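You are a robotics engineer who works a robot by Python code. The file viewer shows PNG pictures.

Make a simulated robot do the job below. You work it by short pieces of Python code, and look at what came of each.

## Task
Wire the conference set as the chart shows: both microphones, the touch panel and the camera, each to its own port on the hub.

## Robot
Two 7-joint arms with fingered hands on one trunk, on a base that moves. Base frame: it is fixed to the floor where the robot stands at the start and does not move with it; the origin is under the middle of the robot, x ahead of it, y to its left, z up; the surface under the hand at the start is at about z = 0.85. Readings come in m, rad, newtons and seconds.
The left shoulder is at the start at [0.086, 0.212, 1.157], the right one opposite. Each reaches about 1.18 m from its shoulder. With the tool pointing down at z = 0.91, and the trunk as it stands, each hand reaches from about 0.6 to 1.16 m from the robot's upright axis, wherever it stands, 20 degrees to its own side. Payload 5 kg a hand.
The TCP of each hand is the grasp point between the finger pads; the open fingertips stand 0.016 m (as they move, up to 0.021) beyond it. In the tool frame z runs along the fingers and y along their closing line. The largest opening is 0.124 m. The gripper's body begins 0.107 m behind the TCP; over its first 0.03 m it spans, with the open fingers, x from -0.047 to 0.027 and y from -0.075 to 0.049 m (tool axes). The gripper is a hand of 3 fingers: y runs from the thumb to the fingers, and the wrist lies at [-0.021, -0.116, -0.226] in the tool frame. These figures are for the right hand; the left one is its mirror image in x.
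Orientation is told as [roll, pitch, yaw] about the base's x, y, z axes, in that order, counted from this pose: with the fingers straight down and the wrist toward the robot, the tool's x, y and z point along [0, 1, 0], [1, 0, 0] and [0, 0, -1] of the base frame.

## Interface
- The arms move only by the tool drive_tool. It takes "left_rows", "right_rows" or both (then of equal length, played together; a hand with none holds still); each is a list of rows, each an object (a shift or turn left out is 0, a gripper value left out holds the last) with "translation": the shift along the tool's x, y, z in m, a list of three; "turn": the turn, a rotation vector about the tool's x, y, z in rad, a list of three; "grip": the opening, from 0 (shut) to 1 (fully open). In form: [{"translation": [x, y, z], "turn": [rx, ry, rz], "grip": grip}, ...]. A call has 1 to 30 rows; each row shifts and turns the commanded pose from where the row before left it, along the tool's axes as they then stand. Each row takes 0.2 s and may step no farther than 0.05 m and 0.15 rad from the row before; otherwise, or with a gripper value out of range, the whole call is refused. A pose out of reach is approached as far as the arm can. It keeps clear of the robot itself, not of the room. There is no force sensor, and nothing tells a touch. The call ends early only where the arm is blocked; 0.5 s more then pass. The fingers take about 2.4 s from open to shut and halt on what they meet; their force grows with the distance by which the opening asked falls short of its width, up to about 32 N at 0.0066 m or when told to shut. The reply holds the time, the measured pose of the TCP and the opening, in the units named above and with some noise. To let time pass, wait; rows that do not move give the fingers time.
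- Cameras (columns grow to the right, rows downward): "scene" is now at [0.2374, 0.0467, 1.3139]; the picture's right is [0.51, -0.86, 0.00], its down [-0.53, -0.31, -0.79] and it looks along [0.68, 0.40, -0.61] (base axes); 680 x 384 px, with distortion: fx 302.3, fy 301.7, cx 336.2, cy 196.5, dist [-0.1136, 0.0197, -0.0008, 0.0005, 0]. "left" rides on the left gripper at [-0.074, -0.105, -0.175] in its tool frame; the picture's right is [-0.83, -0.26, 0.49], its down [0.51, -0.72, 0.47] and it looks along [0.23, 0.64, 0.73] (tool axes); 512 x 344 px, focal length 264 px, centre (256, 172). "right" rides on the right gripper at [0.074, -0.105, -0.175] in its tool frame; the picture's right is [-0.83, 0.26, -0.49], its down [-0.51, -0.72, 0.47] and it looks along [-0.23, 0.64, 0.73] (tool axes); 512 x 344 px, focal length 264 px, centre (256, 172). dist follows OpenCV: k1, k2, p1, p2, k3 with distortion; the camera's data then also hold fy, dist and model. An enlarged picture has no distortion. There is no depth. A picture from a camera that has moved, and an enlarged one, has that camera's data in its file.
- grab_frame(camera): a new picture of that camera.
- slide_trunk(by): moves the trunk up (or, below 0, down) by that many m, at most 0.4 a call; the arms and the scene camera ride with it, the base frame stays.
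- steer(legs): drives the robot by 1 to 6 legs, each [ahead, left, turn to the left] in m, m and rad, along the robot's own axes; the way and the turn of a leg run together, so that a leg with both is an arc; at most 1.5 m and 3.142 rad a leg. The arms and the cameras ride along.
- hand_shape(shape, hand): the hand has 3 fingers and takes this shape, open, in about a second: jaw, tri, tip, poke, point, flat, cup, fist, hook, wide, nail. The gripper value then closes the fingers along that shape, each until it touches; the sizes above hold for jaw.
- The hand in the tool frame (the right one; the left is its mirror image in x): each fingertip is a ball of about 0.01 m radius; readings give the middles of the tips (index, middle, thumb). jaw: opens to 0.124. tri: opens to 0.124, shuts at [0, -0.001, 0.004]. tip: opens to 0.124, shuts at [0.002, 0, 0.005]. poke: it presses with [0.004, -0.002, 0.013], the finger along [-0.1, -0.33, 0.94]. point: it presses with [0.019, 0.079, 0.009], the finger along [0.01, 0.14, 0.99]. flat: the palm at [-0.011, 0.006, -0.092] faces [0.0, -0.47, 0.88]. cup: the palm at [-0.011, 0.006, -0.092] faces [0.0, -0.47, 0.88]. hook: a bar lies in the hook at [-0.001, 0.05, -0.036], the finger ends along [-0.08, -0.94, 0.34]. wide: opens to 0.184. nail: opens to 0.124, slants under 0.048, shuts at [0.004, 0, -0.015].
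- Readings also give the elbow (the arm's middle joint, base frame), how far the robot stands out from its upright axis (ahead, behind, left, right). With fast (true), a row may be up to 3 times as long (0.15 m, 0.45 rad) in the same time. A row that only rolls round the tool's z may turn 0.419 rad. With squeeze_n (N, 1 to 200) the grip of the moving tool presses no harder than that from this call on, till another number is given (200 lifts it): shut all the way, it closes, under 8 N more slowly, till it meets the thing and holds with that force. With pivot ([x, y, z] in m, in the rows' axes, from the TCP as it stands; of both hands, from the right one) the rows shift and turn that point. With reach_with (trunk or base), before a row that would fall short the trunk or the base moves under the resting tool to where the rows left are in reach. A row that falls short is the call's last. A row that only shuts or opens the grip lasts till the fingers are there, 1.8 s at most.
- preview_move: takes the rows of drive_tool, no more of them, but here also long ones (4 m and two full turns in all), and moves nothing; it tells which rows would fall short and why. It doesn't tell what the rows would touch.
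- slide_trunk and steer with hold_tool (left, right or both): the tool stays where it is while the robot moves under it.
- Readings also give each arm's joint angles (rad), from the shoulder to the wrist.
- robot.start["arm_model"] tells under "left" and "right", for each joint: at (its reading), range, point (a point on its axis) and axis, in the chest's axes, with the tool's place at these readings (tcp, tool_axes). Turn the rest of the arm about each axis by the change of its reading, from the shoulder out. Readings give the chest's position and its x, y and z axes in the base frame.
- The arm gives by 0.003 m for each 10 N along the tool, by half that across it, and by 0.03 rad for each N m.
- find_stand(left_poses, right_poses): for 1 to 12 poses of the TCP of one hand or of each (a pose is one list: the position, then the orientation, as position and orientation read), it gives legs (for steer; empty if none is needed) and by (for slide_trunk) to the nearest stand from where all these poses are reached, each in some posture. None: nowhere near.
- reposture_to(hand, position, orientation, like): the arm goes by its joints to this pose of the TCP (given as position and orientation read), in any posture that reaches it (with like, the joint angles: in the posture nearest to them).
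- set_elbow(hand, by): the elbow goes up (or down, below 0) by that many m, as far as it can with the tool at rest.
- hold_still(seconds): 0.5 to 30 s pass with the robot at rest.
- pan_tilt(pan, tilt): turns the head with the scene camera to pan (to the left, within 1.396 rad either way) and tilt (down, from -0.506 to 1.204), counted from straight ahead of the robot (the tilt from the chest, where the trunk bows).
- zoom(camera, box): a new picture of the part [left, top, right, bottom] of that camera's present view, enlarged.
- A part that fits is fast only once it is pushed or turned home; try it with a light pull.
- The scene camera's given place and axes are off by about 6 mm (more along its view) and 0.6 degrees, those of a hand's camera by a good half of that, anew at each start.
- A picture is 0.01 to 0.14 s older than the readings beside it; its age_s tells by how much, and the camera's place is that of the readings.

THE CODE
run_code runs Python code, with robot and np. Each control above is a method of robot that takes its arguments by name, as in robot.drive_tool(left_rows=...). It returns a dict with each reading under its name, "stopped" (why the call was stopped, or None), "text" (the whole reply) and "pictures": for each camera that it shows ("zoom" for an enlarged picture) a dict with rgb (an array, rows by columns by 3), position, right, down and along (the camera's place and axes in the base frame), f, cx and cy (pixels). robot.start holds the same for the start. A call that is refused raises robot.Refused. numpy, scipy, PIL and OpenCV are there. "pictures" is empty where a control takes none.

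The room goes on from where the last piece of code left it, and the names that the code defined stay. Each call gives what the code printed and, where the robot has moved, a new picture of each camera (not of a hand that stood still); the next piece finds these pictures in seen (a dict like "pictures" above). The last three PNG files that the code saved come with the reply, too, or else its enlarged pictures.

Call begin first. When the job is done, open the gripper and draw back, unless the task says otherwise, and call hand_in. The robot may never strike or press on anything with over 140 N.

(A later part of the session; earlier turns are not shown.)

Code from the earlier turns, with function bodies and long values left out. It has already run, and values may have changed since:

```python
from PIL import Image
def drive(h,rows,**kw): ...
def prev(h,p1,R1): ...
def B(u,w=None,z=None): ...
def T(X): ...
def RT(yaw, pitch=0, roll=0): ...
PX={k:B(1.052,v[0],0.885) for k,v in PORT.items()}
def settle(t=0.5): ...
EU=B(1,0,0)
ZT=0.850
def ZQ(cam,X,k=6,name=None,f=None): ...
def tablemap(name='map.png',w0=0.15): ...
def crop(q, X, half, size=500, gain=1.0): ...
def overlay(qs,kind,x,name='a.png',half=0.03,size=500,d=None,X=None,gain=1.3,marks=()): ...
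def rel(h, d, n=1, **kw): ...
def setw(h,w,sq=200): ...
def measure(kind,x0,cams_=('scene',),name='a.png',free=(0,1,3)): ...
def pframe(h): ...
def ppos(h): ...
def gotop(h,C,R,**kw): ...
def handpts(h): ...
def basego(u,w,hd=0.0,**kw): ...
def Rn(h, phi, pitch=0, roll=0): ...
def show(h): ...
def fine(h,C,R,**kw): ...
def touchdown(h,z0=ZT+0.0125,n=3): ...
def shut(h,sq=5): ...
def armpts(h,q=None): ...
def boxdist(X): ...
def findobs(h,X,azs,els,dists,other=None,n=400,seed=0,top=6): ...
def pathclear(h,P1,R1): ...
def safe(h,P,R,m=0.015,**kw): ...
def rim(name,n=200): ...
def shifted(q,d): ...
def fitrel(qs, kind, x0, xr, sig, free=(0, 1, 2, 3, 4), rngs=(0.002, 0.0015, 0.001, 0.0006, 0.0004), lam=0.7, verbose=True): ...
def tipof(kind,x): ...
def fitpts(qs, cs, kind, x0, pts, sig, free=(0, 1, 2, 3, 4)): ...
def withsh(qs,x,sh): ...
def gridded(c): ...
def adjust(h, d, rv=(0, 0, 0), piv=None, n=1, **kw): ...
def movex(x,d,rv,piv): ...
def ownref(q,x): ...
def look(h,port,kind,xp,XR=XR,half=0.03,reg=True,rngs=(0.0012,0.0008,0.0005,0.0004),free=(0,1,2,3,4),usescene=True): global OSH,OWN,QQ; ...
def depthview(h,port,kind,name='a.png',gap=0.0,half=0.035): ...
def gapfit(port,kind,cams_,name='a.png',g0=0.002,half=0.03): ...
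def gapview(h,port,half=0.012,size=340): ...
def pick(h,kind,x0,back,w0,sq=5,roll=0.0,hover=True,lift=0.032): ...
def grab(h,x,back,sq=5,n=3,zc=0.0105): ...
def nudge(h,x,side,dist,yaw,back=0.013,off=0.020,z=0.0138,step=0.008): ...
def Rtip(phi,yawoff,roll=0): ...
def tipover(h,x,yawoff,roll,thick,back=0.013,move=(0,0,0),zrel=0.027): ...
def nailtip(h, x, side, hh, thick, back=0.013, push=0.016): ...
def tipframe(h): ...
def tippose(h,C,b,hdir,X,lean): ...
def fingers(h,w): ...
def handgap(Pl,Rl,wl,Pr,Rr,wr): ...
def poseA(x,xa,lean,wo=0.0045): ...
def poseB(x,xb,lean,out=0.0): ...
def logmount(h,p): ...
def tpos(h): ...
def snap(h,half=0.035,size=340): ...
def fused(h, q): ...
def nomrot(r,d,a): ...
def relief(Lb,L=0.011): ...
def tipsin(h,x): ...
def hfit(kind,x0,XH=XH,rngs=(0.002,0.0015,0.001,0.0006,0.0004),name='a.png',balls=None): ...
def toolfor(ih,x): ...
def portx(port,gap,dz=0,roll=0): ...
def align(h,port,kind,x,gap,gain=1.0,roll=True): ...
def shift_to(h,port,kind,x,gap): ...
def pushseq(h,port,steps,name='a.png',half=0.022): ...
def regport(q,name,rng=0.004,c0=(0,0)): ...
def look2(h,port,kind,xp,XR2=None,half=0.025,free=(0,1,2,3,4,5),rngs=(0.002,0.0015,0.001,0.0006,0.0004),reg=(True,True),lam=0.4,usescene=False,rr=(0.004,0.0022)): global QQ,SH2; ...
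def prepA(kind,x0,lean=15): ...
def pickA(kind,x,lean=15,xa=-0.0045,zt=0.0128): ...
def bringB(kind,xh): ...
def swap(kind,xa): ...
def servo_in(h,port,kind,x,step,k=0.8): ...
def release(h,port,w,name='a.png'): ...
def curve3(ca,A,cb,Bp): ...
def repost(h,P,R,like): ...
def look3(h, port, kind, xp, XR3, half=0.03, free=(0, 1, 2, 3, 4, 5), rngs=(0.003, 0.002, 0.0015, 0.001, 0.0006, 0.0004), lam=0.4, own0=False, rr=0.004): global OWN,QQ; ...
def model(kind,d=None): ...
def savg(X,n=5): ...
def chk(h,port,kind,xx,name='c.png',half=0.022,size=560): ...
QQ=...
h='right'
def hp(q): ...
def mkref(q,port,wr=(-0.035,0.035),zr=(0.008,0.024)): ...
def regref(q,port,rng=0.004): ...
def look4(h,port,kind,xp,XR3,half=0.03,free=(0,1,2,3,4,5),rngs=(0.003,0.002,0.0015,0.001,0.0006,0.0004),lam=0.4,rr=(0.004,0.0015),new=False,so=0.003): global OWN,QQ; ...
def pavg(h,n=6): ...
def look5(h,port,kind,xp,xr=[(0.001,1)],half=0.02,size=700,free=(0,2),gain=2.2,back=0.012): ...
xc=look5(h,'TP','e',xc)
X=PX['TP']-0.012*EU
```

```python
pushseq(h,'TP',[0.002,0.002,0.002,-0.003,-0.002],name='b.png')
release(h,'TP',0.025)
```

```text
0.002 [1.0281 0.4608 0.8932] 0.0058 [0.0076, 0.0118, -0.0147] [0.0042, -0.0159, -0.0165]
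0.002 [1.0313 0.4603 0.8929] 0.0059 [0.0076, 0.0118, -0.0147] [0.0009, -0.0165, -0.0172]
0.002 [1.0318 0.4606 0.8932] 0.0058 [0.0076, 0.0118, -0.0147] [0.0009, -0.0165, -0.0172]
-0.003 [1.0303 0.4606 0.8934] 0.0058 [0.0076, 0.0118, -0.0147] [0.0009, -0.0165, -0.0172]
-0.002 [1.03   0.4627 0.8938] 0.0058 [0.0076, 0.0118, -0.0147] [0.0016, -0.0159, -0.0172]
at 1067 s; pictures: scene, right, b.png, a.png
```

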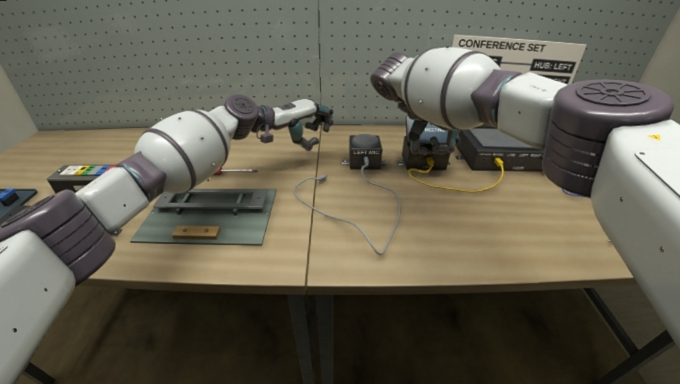

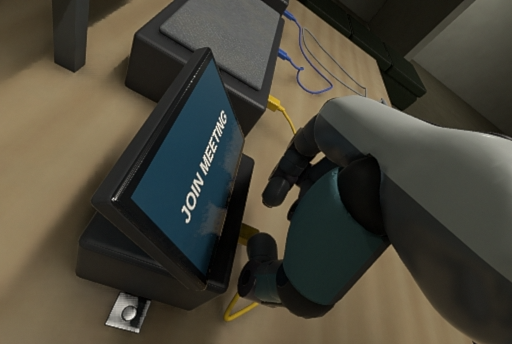

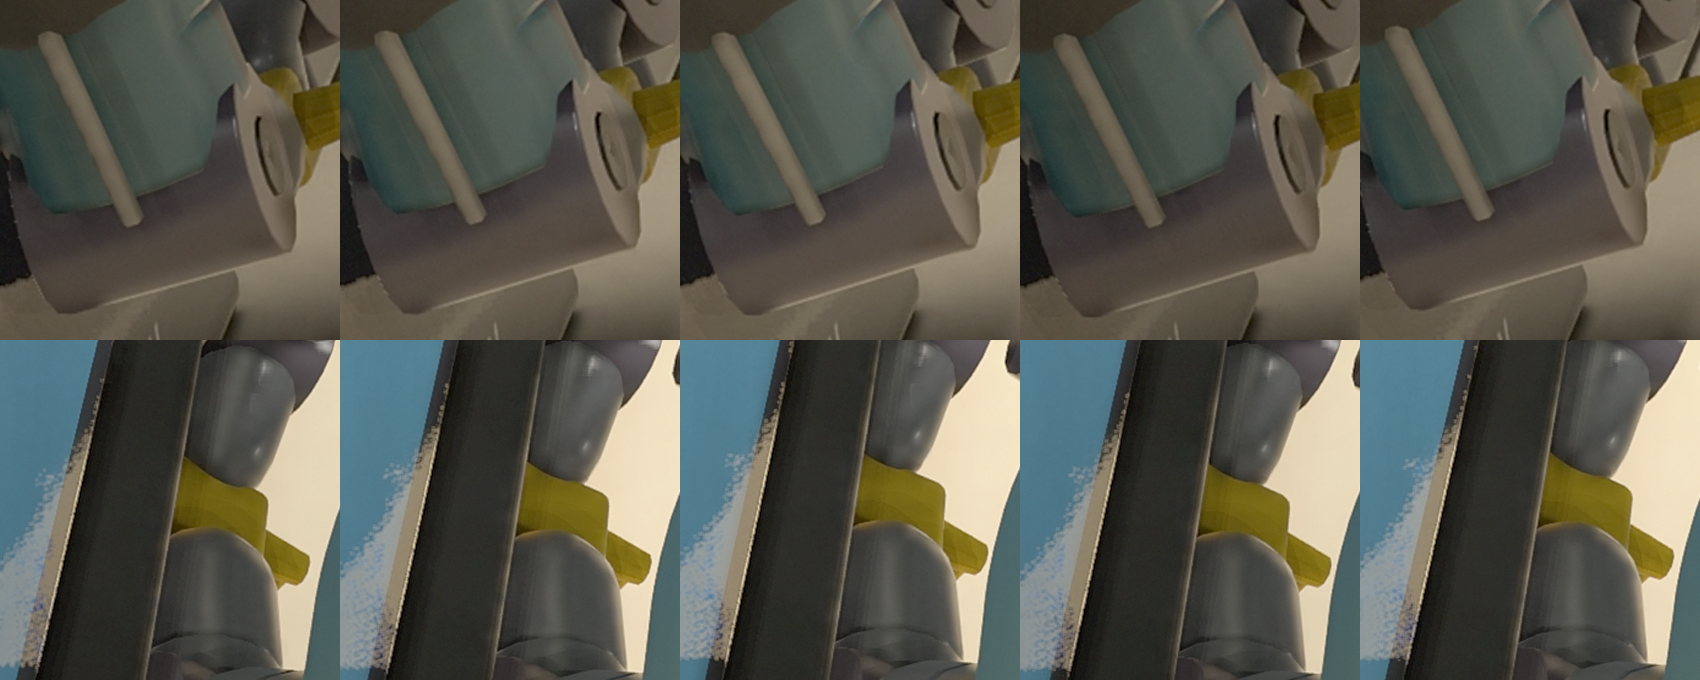

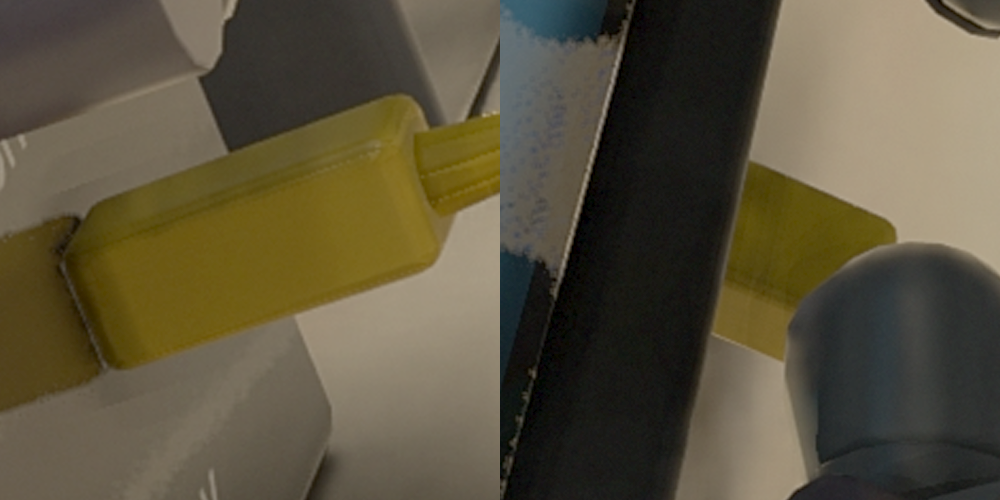

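```python
rel('right',[-0.03,0,0.02],2); rel('right',[-0.05,0,0.08],3)
ims=[]
for p_ in ('PANEL','TP','LM'):
    X=PX[p_]-0.010*EU; ims.append(crop(ZQ('left',X,6 if p_!='LM' else 4),X,0.022,450,1.7)['rgb'])
Image.fromarray(np.hstack(ims)).save('a.png')
rel('left',[-0.06,0.03,0.12],4)
safe('right',B(0.78,0.40,1.10),RT(0)); safe('left',B(0.76,1.10,1.12),RT(0.3)); show('left'); show('right')
```

```text
left pinch [0.7622 1.0928 1.1357] w 0.0275 q [2.634, 1.213, -1.742, 2.019, 1.278, -1.464, 1.093] elbow [0.323 1.374 1.254]
right pinch [0.7815 0.4053 1.1135] w 0.0264 q [2.604, 1.178, -1.768, 1.993, 1.347, -1.272, 0.857] elbow [0.345 0.086 1.248]
at 1077 s; pictures: scene, right, left, a.png
```

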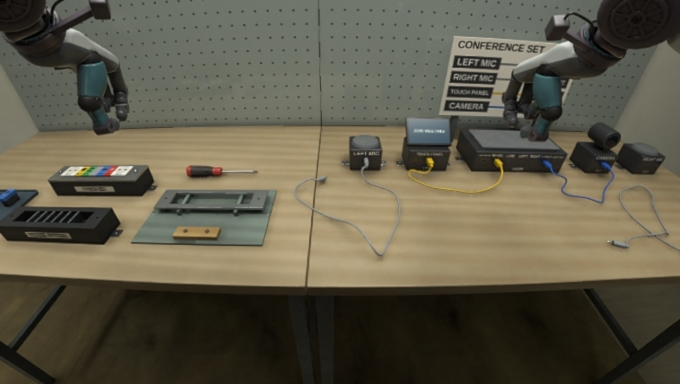

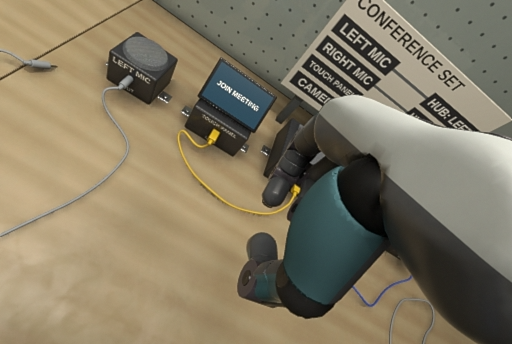

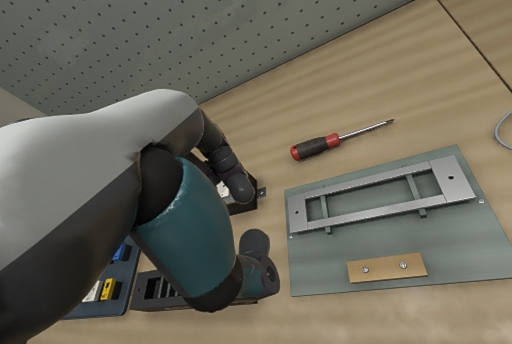

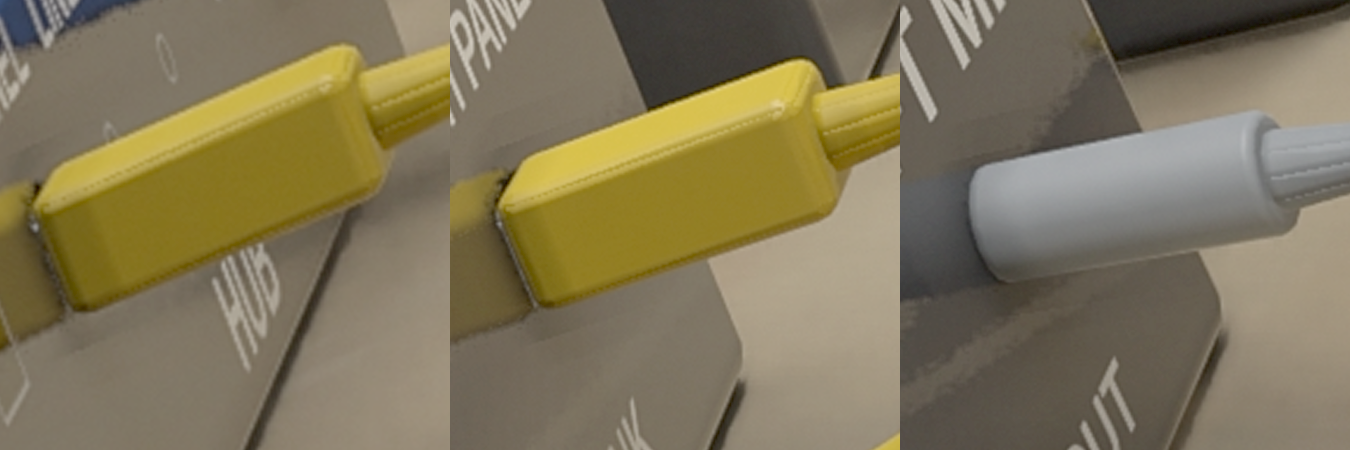

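```python
basego(0.02,0.12)
m=tablemap('map.png',w0=0.05)
```

```text
base [ 0.0134  0.106  -0.015 ]
at 1083 s; pictures: scene, right, left, map.png
```

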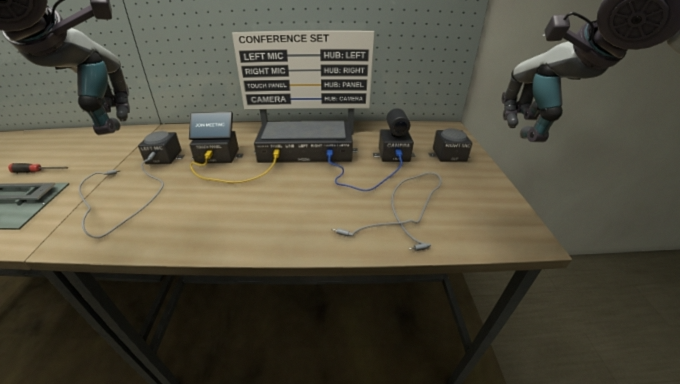

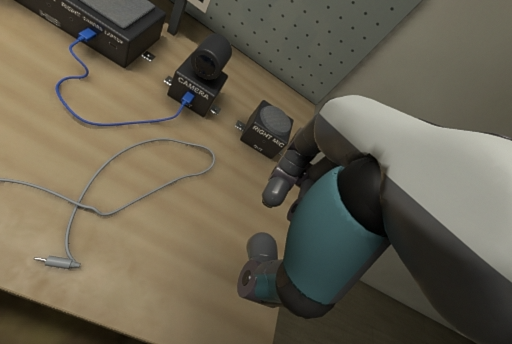

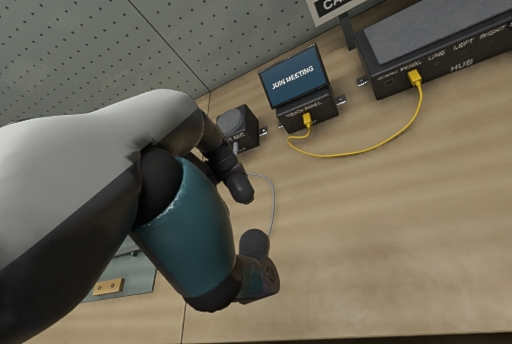

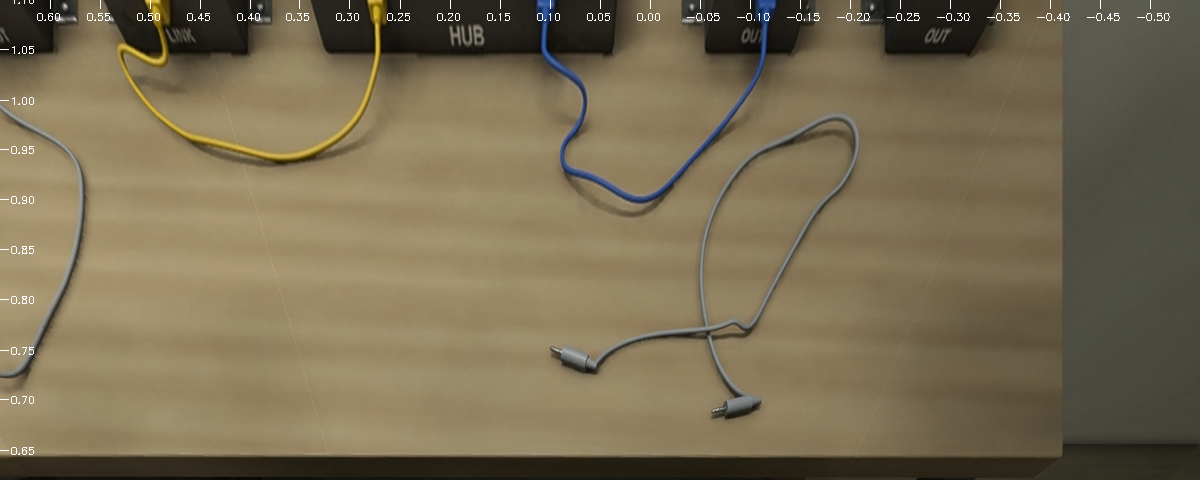

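```python
basego(0.04,0.12)
h='right'
xg=measure('j',np.array([0.745,0.086,ZT+0.0058,np.radians(65),0,0]),('scene',),name='b.png')
x=pick(h,'j',xg,0.0175,0.022); print(x)
X=B(x[:3]); Image.fromarray(np.hstack([crop(ZQ('scene',X,6),X,0.04,450,1.3)['rgb'],np.array(Image.open('b.png'))[:,:,:3].repeat(9,0).repeat(9,1)[::8,::8]])).save('b.png')
```

```text
base [0.0372 0.1198 0.001 ]
fit [0.7437 0.0863 0.8558] deg [69.  0.  0.] n [161] inl [0.86] 
right pinch [0.7274 0.0568 0.9244] w 0.0222 q [2.325, 0.614, -1.862, 2.128, 0.949, -1.599, 1.976] elbow [ 0.529 -0.341  1.229]
fit [0.7441 0.0874 0.8558] deg [68.5  0.   0. ] n [172] inl [0.91] 
[0.7441 0.0874 0.8558 1.1953 0.     0.    ]
at 1089 s; pictures: scene, right, left, a.png, b.png
```

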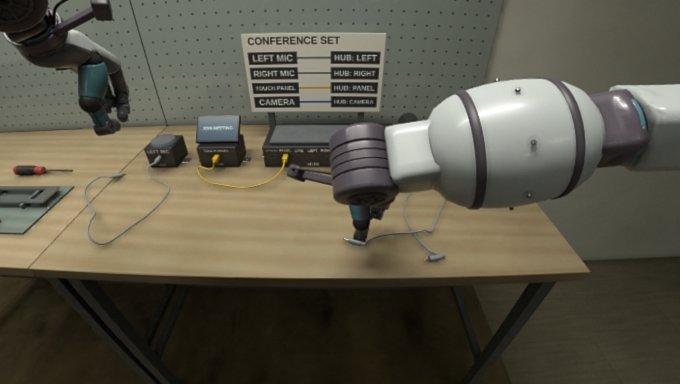

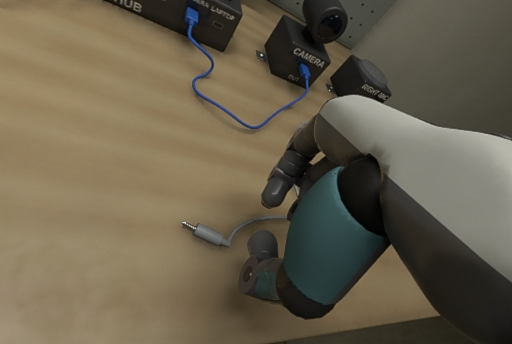

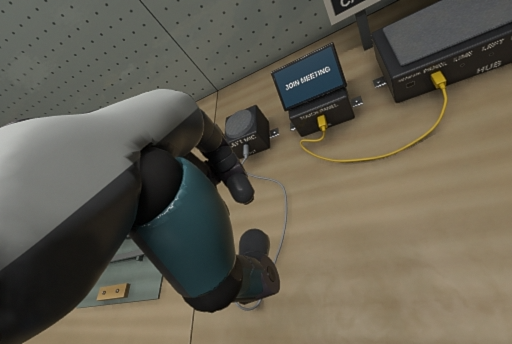

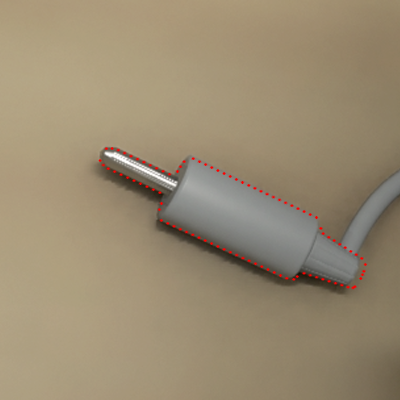

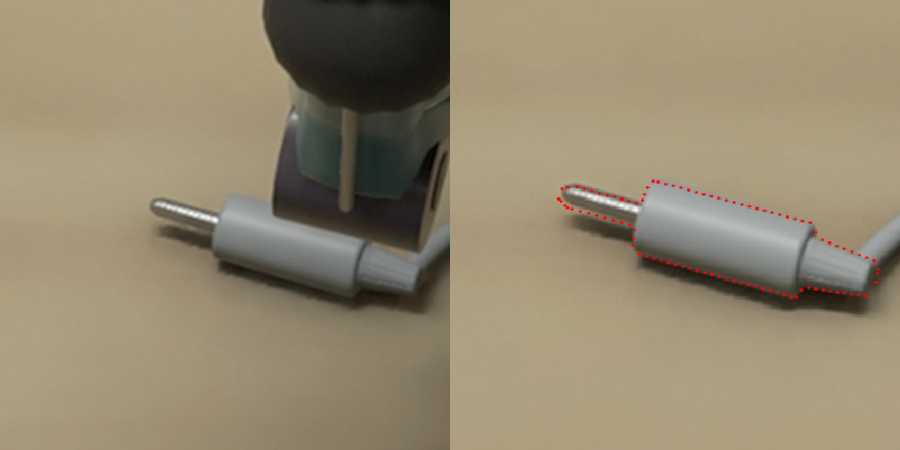

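```python
grab(h,x,0.018)
```

```text
aim [0.7375 0.0706 0.8605] [0.7383 0.0705 0.8749]
down [0.0128 0.0121 0.0119 0.0115]
shut [0.0061, 0.0054, 0.0054, 0.0054] [[0.0058, 0.0106, -0.0136], [-0.0134, -0.0043, -0.0685], [0.0029, -0.0149, -0.0171]] 0.0107
0.0051
0.0043 [[0.0055, 0.0092, -0.0139], [-0.0128, -0.0032, -0.0706], [0.0029, -0.0149, -0.0171]]
at 1105 s; pictures: scene, right, a.png
```

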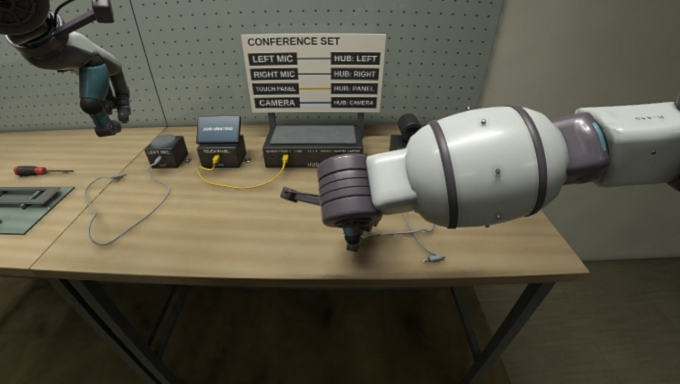

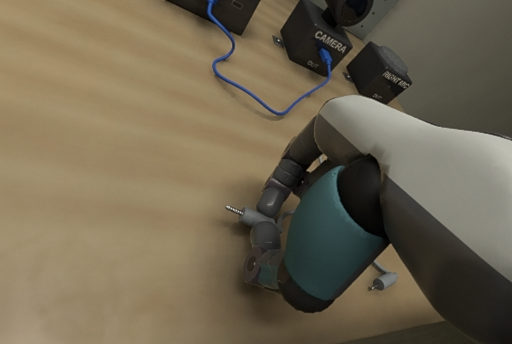

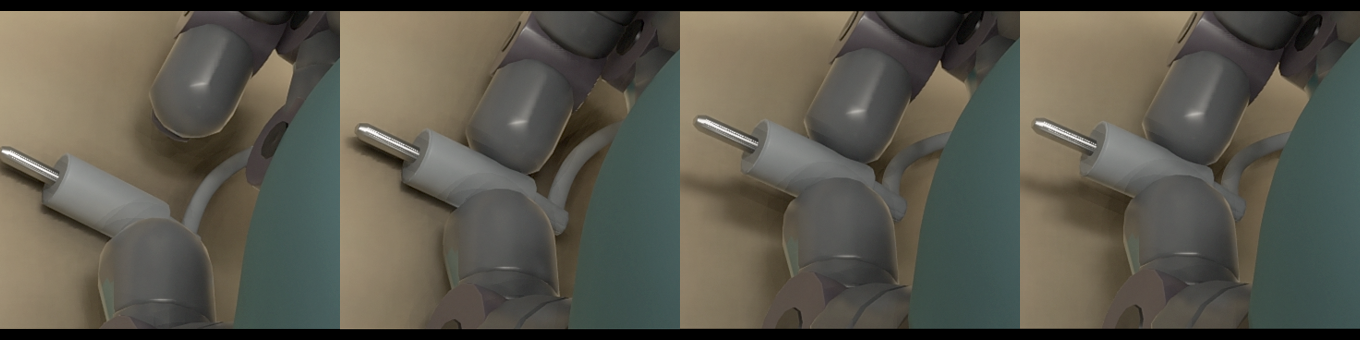

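```python
gotop(h,B(0.78,0.04,0.92),Rn(h,0.9),step=0.02,astep=0.08)
print(prev(h,B(0.85,-0.08,0.92)-Rn(h,0.3)@pframe(h)[3],Rn(h,0.3)))
gotop(h,B(0.85,-0.08,0.92),Rn(h,0.3),step=0.02,astep=0.08); show(h)
basego(0.05,-0.03); show(h)
Image.fromarray(snap(h)).save('a.png')
```

```text
every row is in reach
right fingertips at the last pose, as now bent (base frame): [[0.84, 0.176, 0.92], [0.815, 0.18, 0.976], [0.824, 0.196, 0.921]]
right pinch [ 0.8512 -0.0781  0.9174] w 0.0038 q [2.309, 0.539, -1.925, 1.623, 1.223, -1.813, 2.367] elbow [ 0.547 -0.313  1.232]
base [ 0.0478 -0.0327  0.003 ]
right pinch [ 0.8643 -0.2236  0.9182] w 0.0038 q [2.307, 0.538, -1.927, 1.621, 1.225, -1.812, 2.365] elbow [ 0.559 -0.456  1.231]
at 1111 s; pictures: scene, right, left, a.png
```

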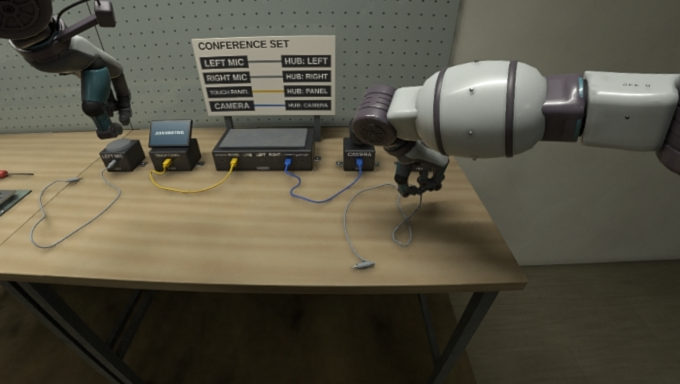

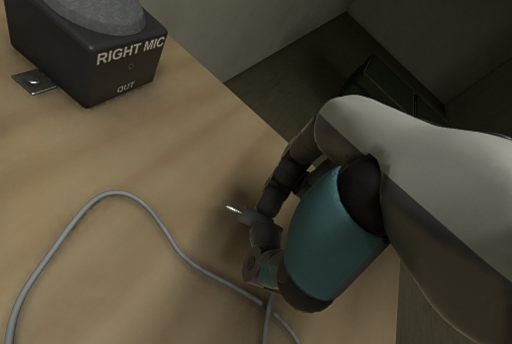

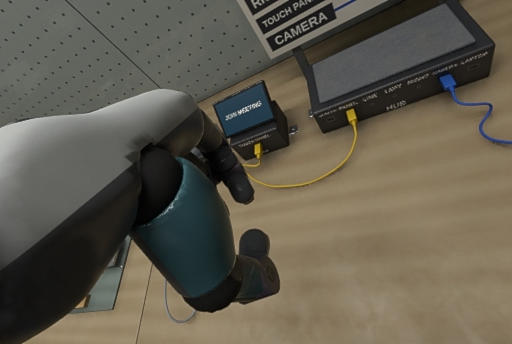

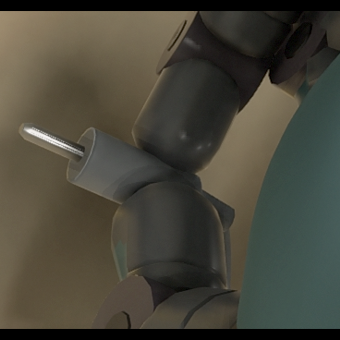

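```python
Rt=Rn(h,0); Cf=PX['RM']+B(-0.017,-0.002,0.007); Pf=Cf-Rt@pframe(h)[3]
print([round(boxdist(Pf+Rt@a)-r,3) for a,r in handpts(h)],prev(h,Pf,Rt))
gotop(h,Cf+B(-0.06,0,0.005),Rt,step=0.02,astep=0.08); settle(); show(h)
obs=findobs('left',PX['RM']-0.012*EU,(101,106),(12,22),(0.41,0.5),other=(Pf,Rt),n=3000,top=5)
print([pathclear('left',*o_) for o_ in obs])
```

```text
[np.float64(0.002), np.float64(-0.004), np.float64(-0.003), np.float64(0.01), np.float64(0.017), np.float64(0.033), np.float64(0.03), np.float64(0.031)] every row is in reach
right fingertips at the last pose, as now bent (base frame): [[1.071, 0.036, 0.896], [1.048, 0.047, 0.953], [1.061, 0.059, 0.898]]
right pinch [ 0.9696 -0.2824  0.903 ] w 0.0038 q [2.241, 0.394, -1.916, 1.105, 1.278, -1.817, 2.286] elbow [ 0.589 -0.393  1.196]
(np.float64(104.0), np.float64(14.0), 0.42, array([317., 274.]), 1.38, np.float64(0.057), np.float64(0.073)) [ 0.93  -0.095  0.945] [ 2.29  0.51 -1.99  1.36  2.83 -0.79  3.  ] 0.152
(np.float64(102.0), np.float64(12.0), 0.44, array([315., 253.]), 1.26, np.float64(0.06), np.float64(0.072)) [ 0.947 -0.077  0.964] [ 2.34  0.48 -2.11  1.26  0.06  0.9  -0.17] 0.132
(np.float64(104.0), np.float64(14.0), 0.45, array([434.,  60.]), 1.14, np.float64(0.059), np.float64(0.07)) [1.105 0.024 1.03 ] [ 2.17  0.57 -1.84  1.12  0.55  0.45  0.38] 0.11
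(np.float64(102.0), np.float64(12.0), 0.46, array([321., 266.]), 1.01, np.float64(0.074), np.float64(0.073)) [ 0.937 -0.053  0.979] [ 2.34  0.5  -2.11  1.21  0.09  1.05 -0.02] 0.132
(np.float64(105.0), np.float64(17.0), 0.46, array([437.,  67.]), 0.94, np.float64(0.06), np.float64(0.083)) [1.107 0.035 1.022] [ 2.28  0.54 -2.01  1.11  0.56  0.4   0.66] 0.128
[(np.float64(0.057), np.float64(0.068)), (np.float64(0.06), np.float64(0.067)), (np.float64(0.059), np.float64(0.103)), (np.float64(0.074), np.float64(0.068)), (np.float64(0.06), np.float64(0.117))]
at 1113 s; pictures: scene, right
```

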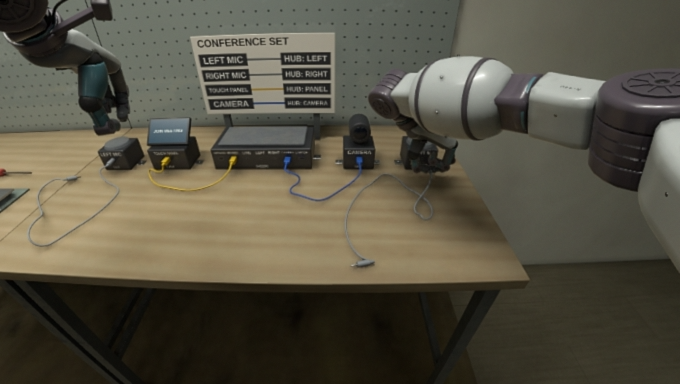

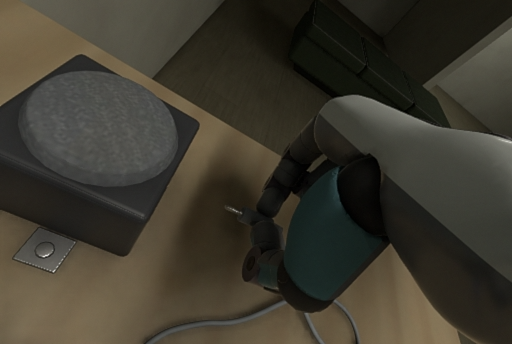

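```python
safe('left',*obs[3]); settle()
fine(h,Cf+B(-0.014-0.012,0,0),Rt,step=0.015); settle(); show(h)
xc=np.r_[T(ppos(h))+[0.0175,0.002,-0.007],0,0,0]
X=PX['RM']-0.02*EU
overlay([fused('left',ZQ('left',X,6)),savg(X,3),fused(h,ZQ(h,X,4))],'j',xc,'a.png',half=0.03,size=500,X=X,gain=1.8,marks=list(rim('RM',8)))
```

```text
right pinch [ 1.0058 -0.2802  0.8957] w 0.0038 q [2.206, 0.312, -1.911, 0.92, 1.253, -1.789, 2.192] elbow [ 0.603 -0.357  1.182]
at 1122 s; pictures: scene, right, left, a.png
```

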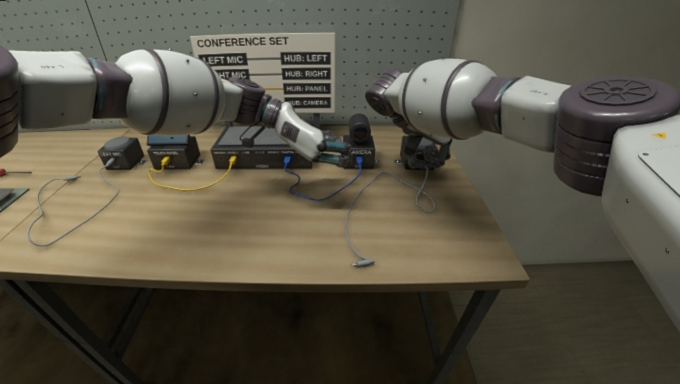

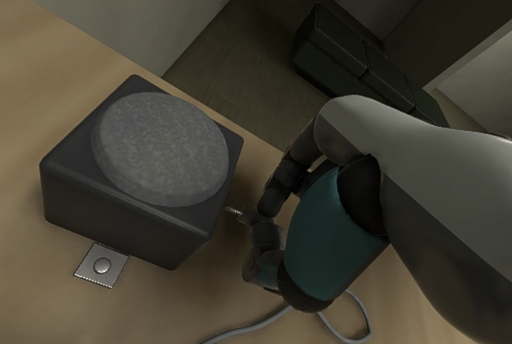

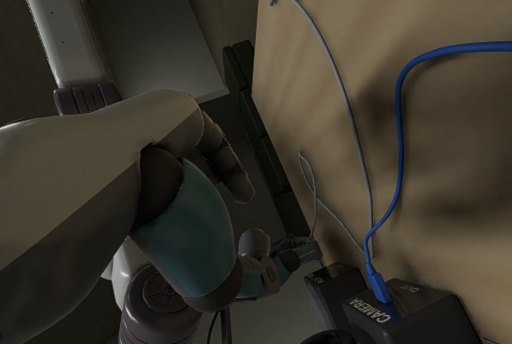

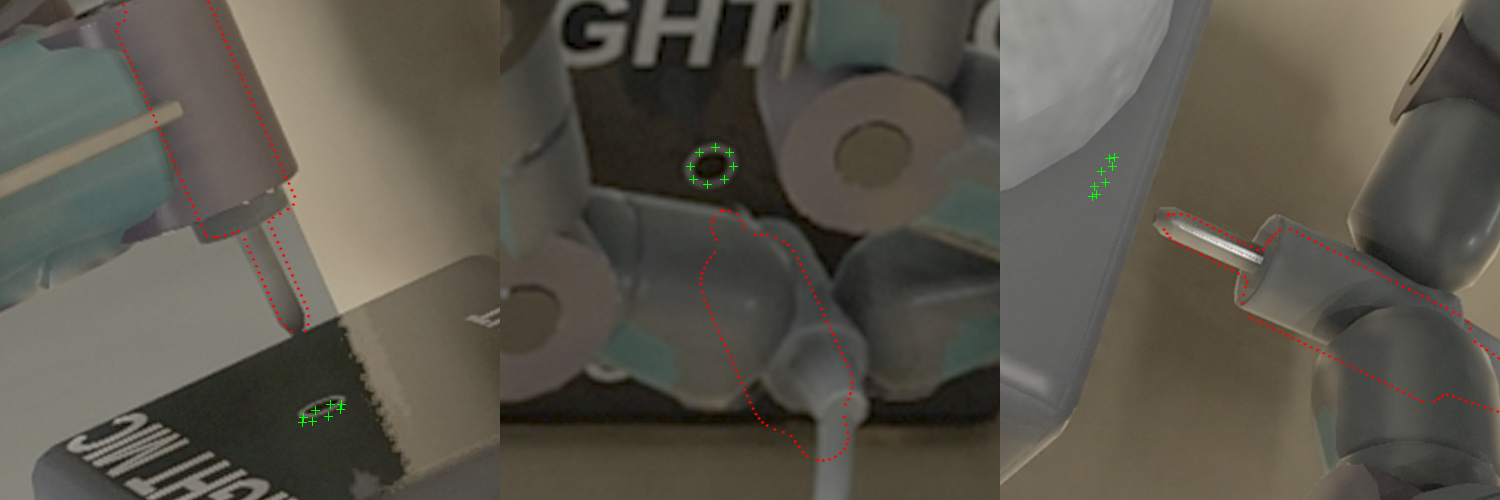

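```python
XJ=[[(-0.002,1)],[(-1,-0.027)],[(-0.008,1)]]
xc[1]-=0.001; xc[2]+=0.001; xc[4]=0.06
xc=look4(h,'RM','j',xc,XJ,free=(0,1,2,3,4),new=True,so=0.0015)
```

```text
reg left RM [ 0.05 -0.81] mm score 5.89
reg scene RM [-0.03 -0.03] mm score 5.76
fit [ 1.0242 -0.2785  0.89  ] deg [2.1 1.6 0. ] n [101, 19, 122] inl [1.0, 0.53, 0.98] shift mm [[-0.0, 0.0], [0.0, 0.0], [-1.13, -0.19]]
tip-port mm [-8.56  0.77 -0.67] gap 22.55 w 0.0038 pinch-plug [-18.4  -1.7   5.7]
at 1122 s; pictures: a.png
```

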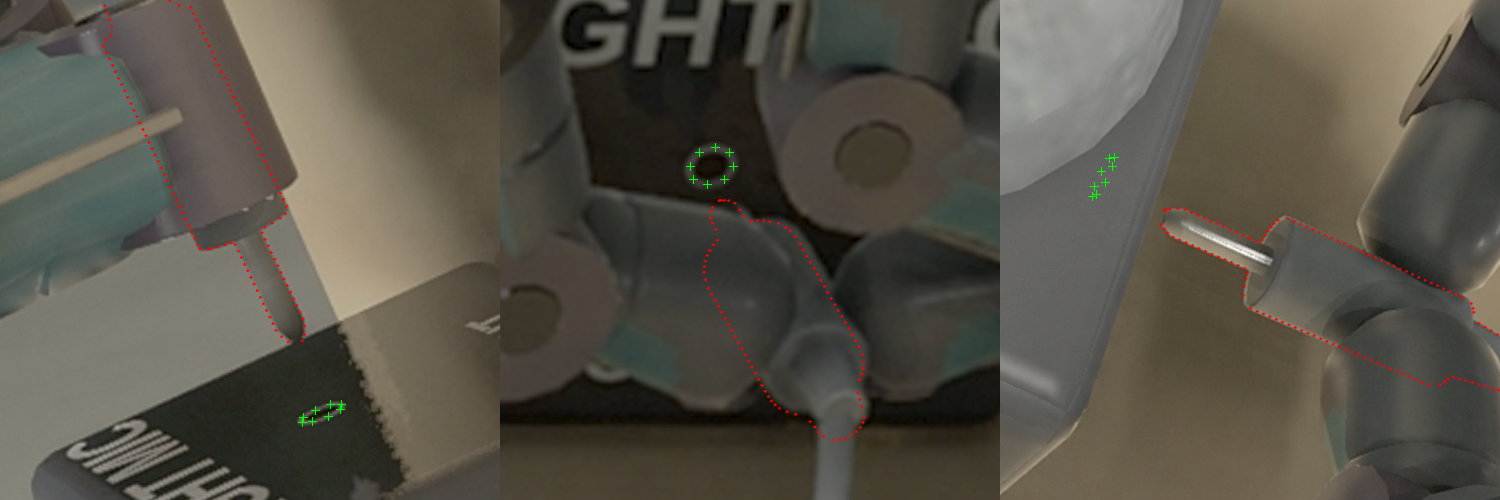

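```python
def look6(h,port,kind,xp,xr=[(-0.002,1)],half=0.016,size=520,free=(0,2),gain=2.2,back=0.012,rr=(0.003,0.001)):
    global QQ
    o='left' if h=='right' else 'right'; X=PX[port]-back*EU
    qo=fused(o,ZQ(o,X,6)); qo=shifted(qo,regport(qo,port,rr[0])); q=savg(X,4); q=shifted(q,regport(q,port,rr[1]))
    x,Q_=fitrel([qo],kind,xp,[xr],[0.00001],free=free,rngs=(0.003,0.002,0.001,0.0006,0.0004),lam=0.4)
    print('tip-port mm',(T(tipof(kind,x)-PX[port])*1000).round(2),'pinch-plug',((T(ppos(h))-x[:3])*1000).round(1))
    QQ=[qo,q,fused(h,ZQ(h,X,4))]
    overlay(QQ[:2],kind,x,'a.png',half=half,size=size,X=X,gain=gain,marks=list(rim(port,8)))
    overlay(QQ[1:],kind,x,'b.png',half=0.025,size=size,X=PX[port]-0.025*EU,gain=gain,marks=list(rim(port,8))); return x
xc[1]-=0.0009; xc[2]-=0.0002
xc=align(h,'RM','j',xc,0.004)
xc=look6(h,'RM','j',xc,free=(0,2,4))
```

```text
reg left RM [-0.01 -0.92] mm score 5.78
reg scene RM [-0.21  0.08] mm score 3.77
fit [ 1.0298 -0.2787  0.8903] deg [-0.   0.7  0. ] n [94] inl [0.98] shift mm [[0.0, 0.0]]
tip-port mm [-2.94 -0.   -0.09] pinch-plug [-20.1  -1.    6.1]
at 1124 s; pictures: scene, right, a.png, b.png
```

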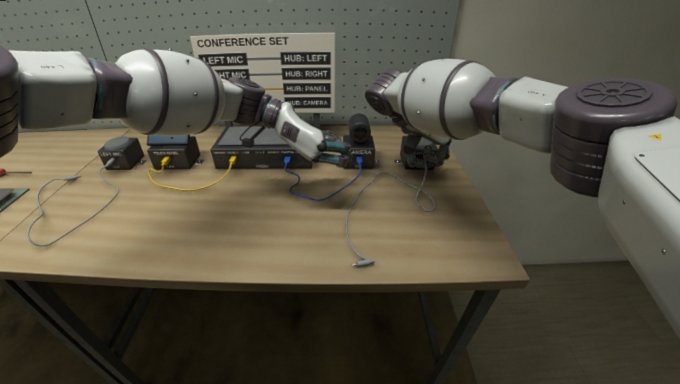

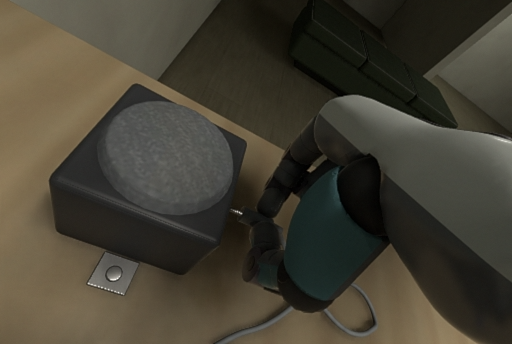

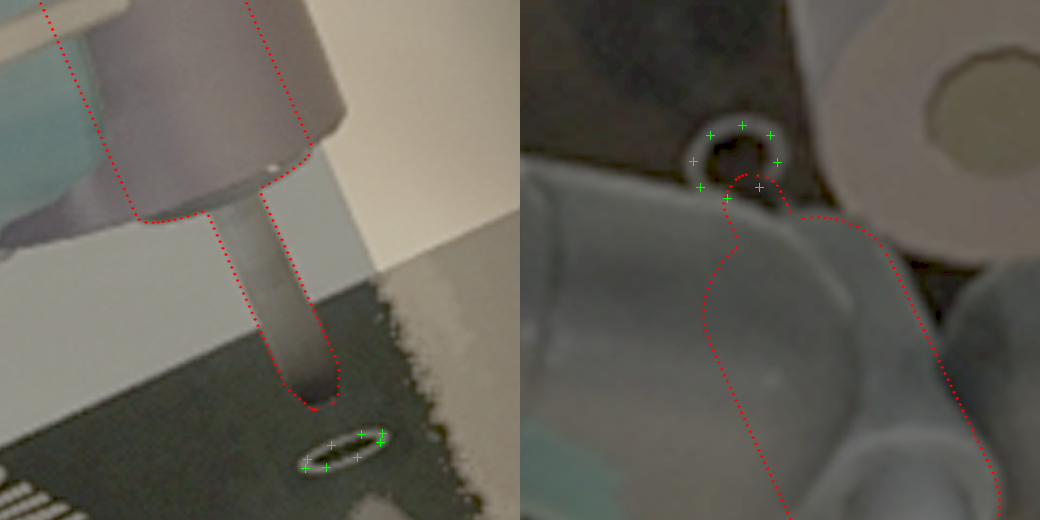

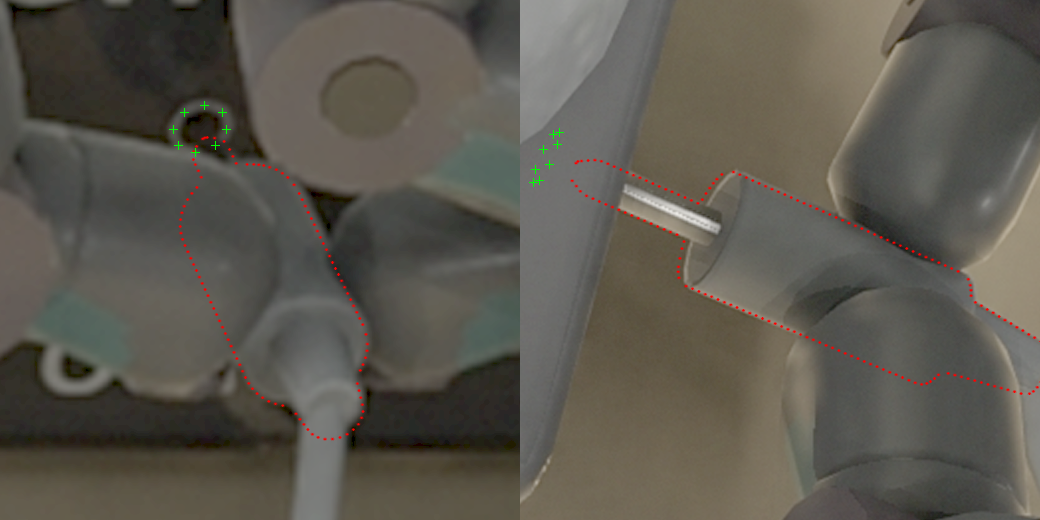

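```python
adjust(h,[0.002,0.0002,0],n=2)
pushseq(h,'RM',[0,0.002,0.002,0.003],half=0.018)
```

```text
0 [ 1.0112 -0.2796  0.8962] 0.0038 [0.0055, 0.0092, -0.0139] [0.0029, -0.0149, -0.0171]
0.002 [ 1.0137 -0.2793  0.8968] 0.0038 [0.0055, 0.0092, -0.0139] [0.0029, -0.0149, -0.0171]
0.002 [ 1.0146 -0.2787  0.8966] 0.0038 [0.0055, 0.0092, -0.0139] [0.0029, -0.0149, -0.0171]
0.003 [ 1.0173 -0.2809  0.8967] 0.0032 [0.0055, 0.0092, -0.0139] [0.0029, -0.0149, -0.0171]
at 1129 s; pictures: scene, right, a.png
```

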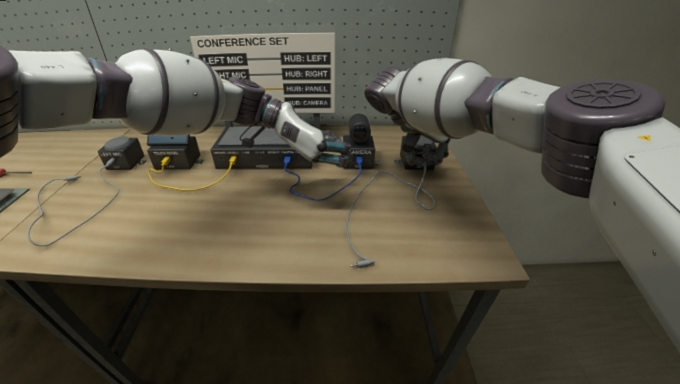

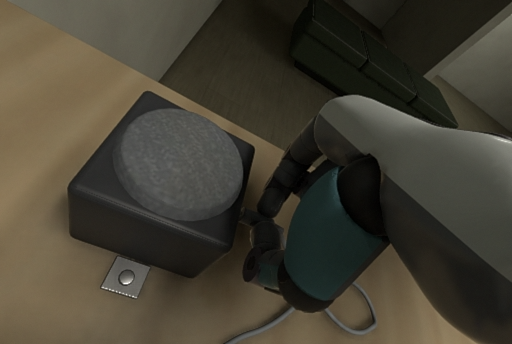

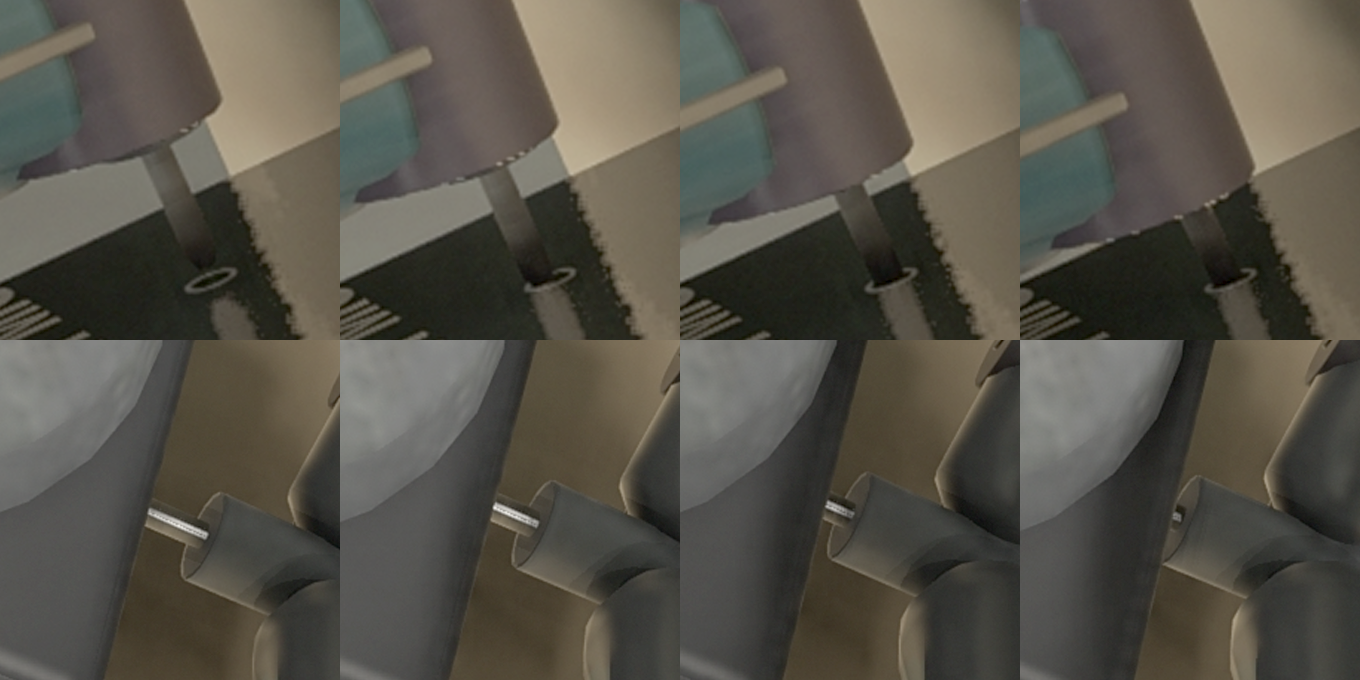

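```python
drive(h,[{'grip':0.0}],squeeze_n=15)
pushseq(h,'RM',[0.003,0.003,0.003,0.002],half=0.018)
```

```text
0.003 [ 1.0206 -0.2799  0.897 ] 0.0033 [0.0055, 0.0092, -0.0139] [0.0032, -0.0142, -0.0171]
0.003 [ 1.0217 -0.2791  0.8976] 0.003 [0.0055, 0.0092, -0.0139] [0.0032, -0.0142, -0.0171]
0.003 [ 1.024  -0.2793  0.897 ] 0.003 [0.0061, 0.0113, -0.0136] [0.0022, -0.0138, -0.0175]
0.002 [ 1.0258 -0.2809  0.8971] 0.0029 [0.006, 0.0096, -0.0139] [0.0016, -0.0139, -0.0166]
at 1136 s; pictures: scene, right, a.png
```

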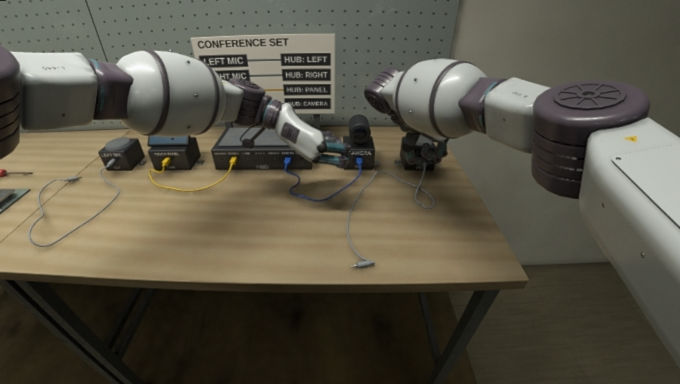

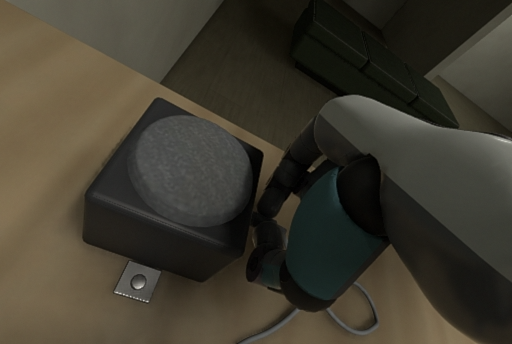

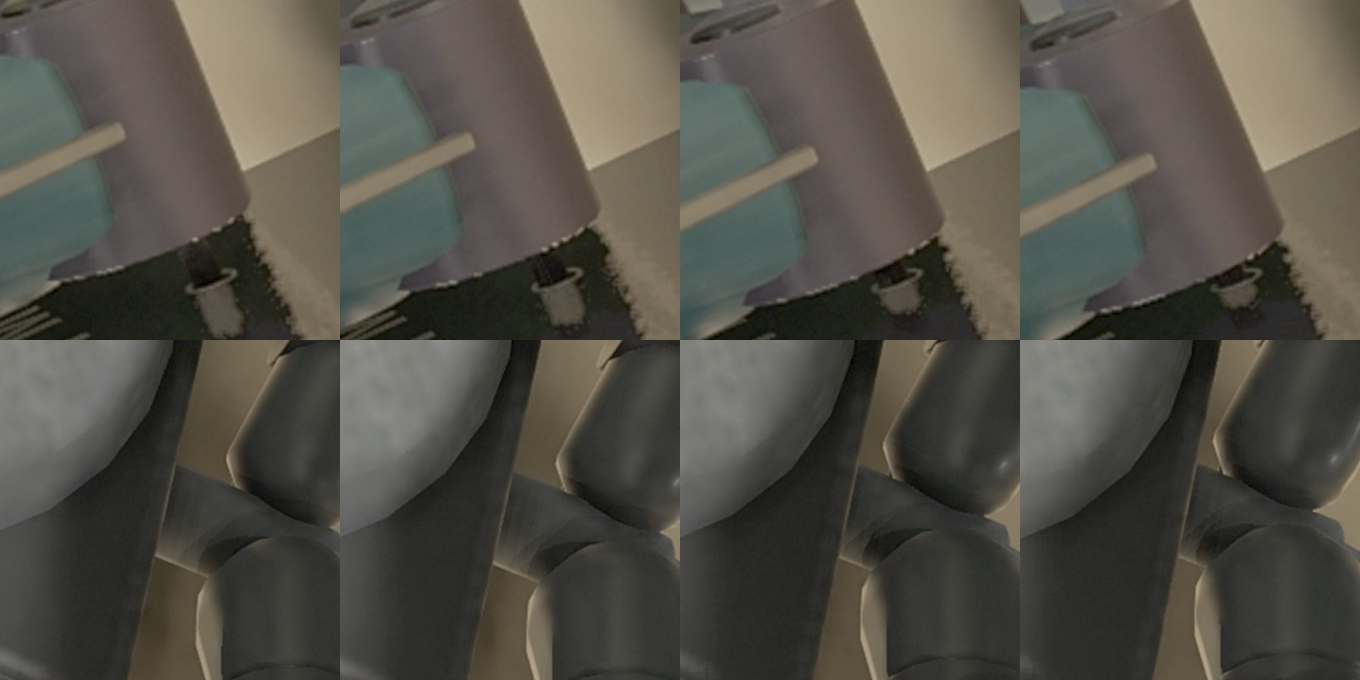

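```python
pushseq(h,'RM',[0.002,0.002,-0.004,-0.002],half=0.018,name='b.png')
setw(h,0.018); show(h)
fine(h,PX['RM']+B(-0.0395,0.0015,0.002),Rt,step=0.006); settle(); show(h)
X=PX['RM']-0.02*EU
Image.fromarray(np.hstack([gapview(h,'RM',size=450)if isinstance(gapview(h,'RM'),np.ndarray) else gapview(h,'RM',size=450)['rgb'],crop(savg(X,3),X,0.03,450,2.0)['rgb'],crop(ZQ(h,X,4),X,0.03,450,1.9)['rgb']])).save('a.png')
```

```text
0.002 [ 1.0279 -0.2788  0.8973] 0.0025 [0.006, 0.0096, -0.0139] [0.0011, -0.0144, -0.0162]
0.002 [ 1.0296 -0.2784  0.8974] 0.0025 [0.0062, 0.0111, -0.0136] [0.0015, -0.0132, -0.0161]
-0.004 [ 1.0291 -0.2792  0.8975] 0.0029 [0.0052, 0.0096, -0.0142] [0.0037, -0.0138, -0.016]
-0.002 [ 1.026  -0.2792  0.8967] 0.003 [0.0052, 0.0096, -0.0142] [0.0056, -0.0141, -0.0159]
right pinch [ 1.0264 -0.2794  0.8978] w 0.0191 q [2.183, 0.257, -1.908, 0.791, 1.248, -1.759, 2.171] elbow [ 0.61  -0.331  1.174]
right pinch [ 1.0064 -0.2797  0.8925] w 0.0191 q [2.192, 0.305, -1.902, 0.904, 1.243, -1.778, 2.185] elbow [ 0.602 -0.352  1.181]
at 1146 s; pictures: scene, right, b.png, a.png
```

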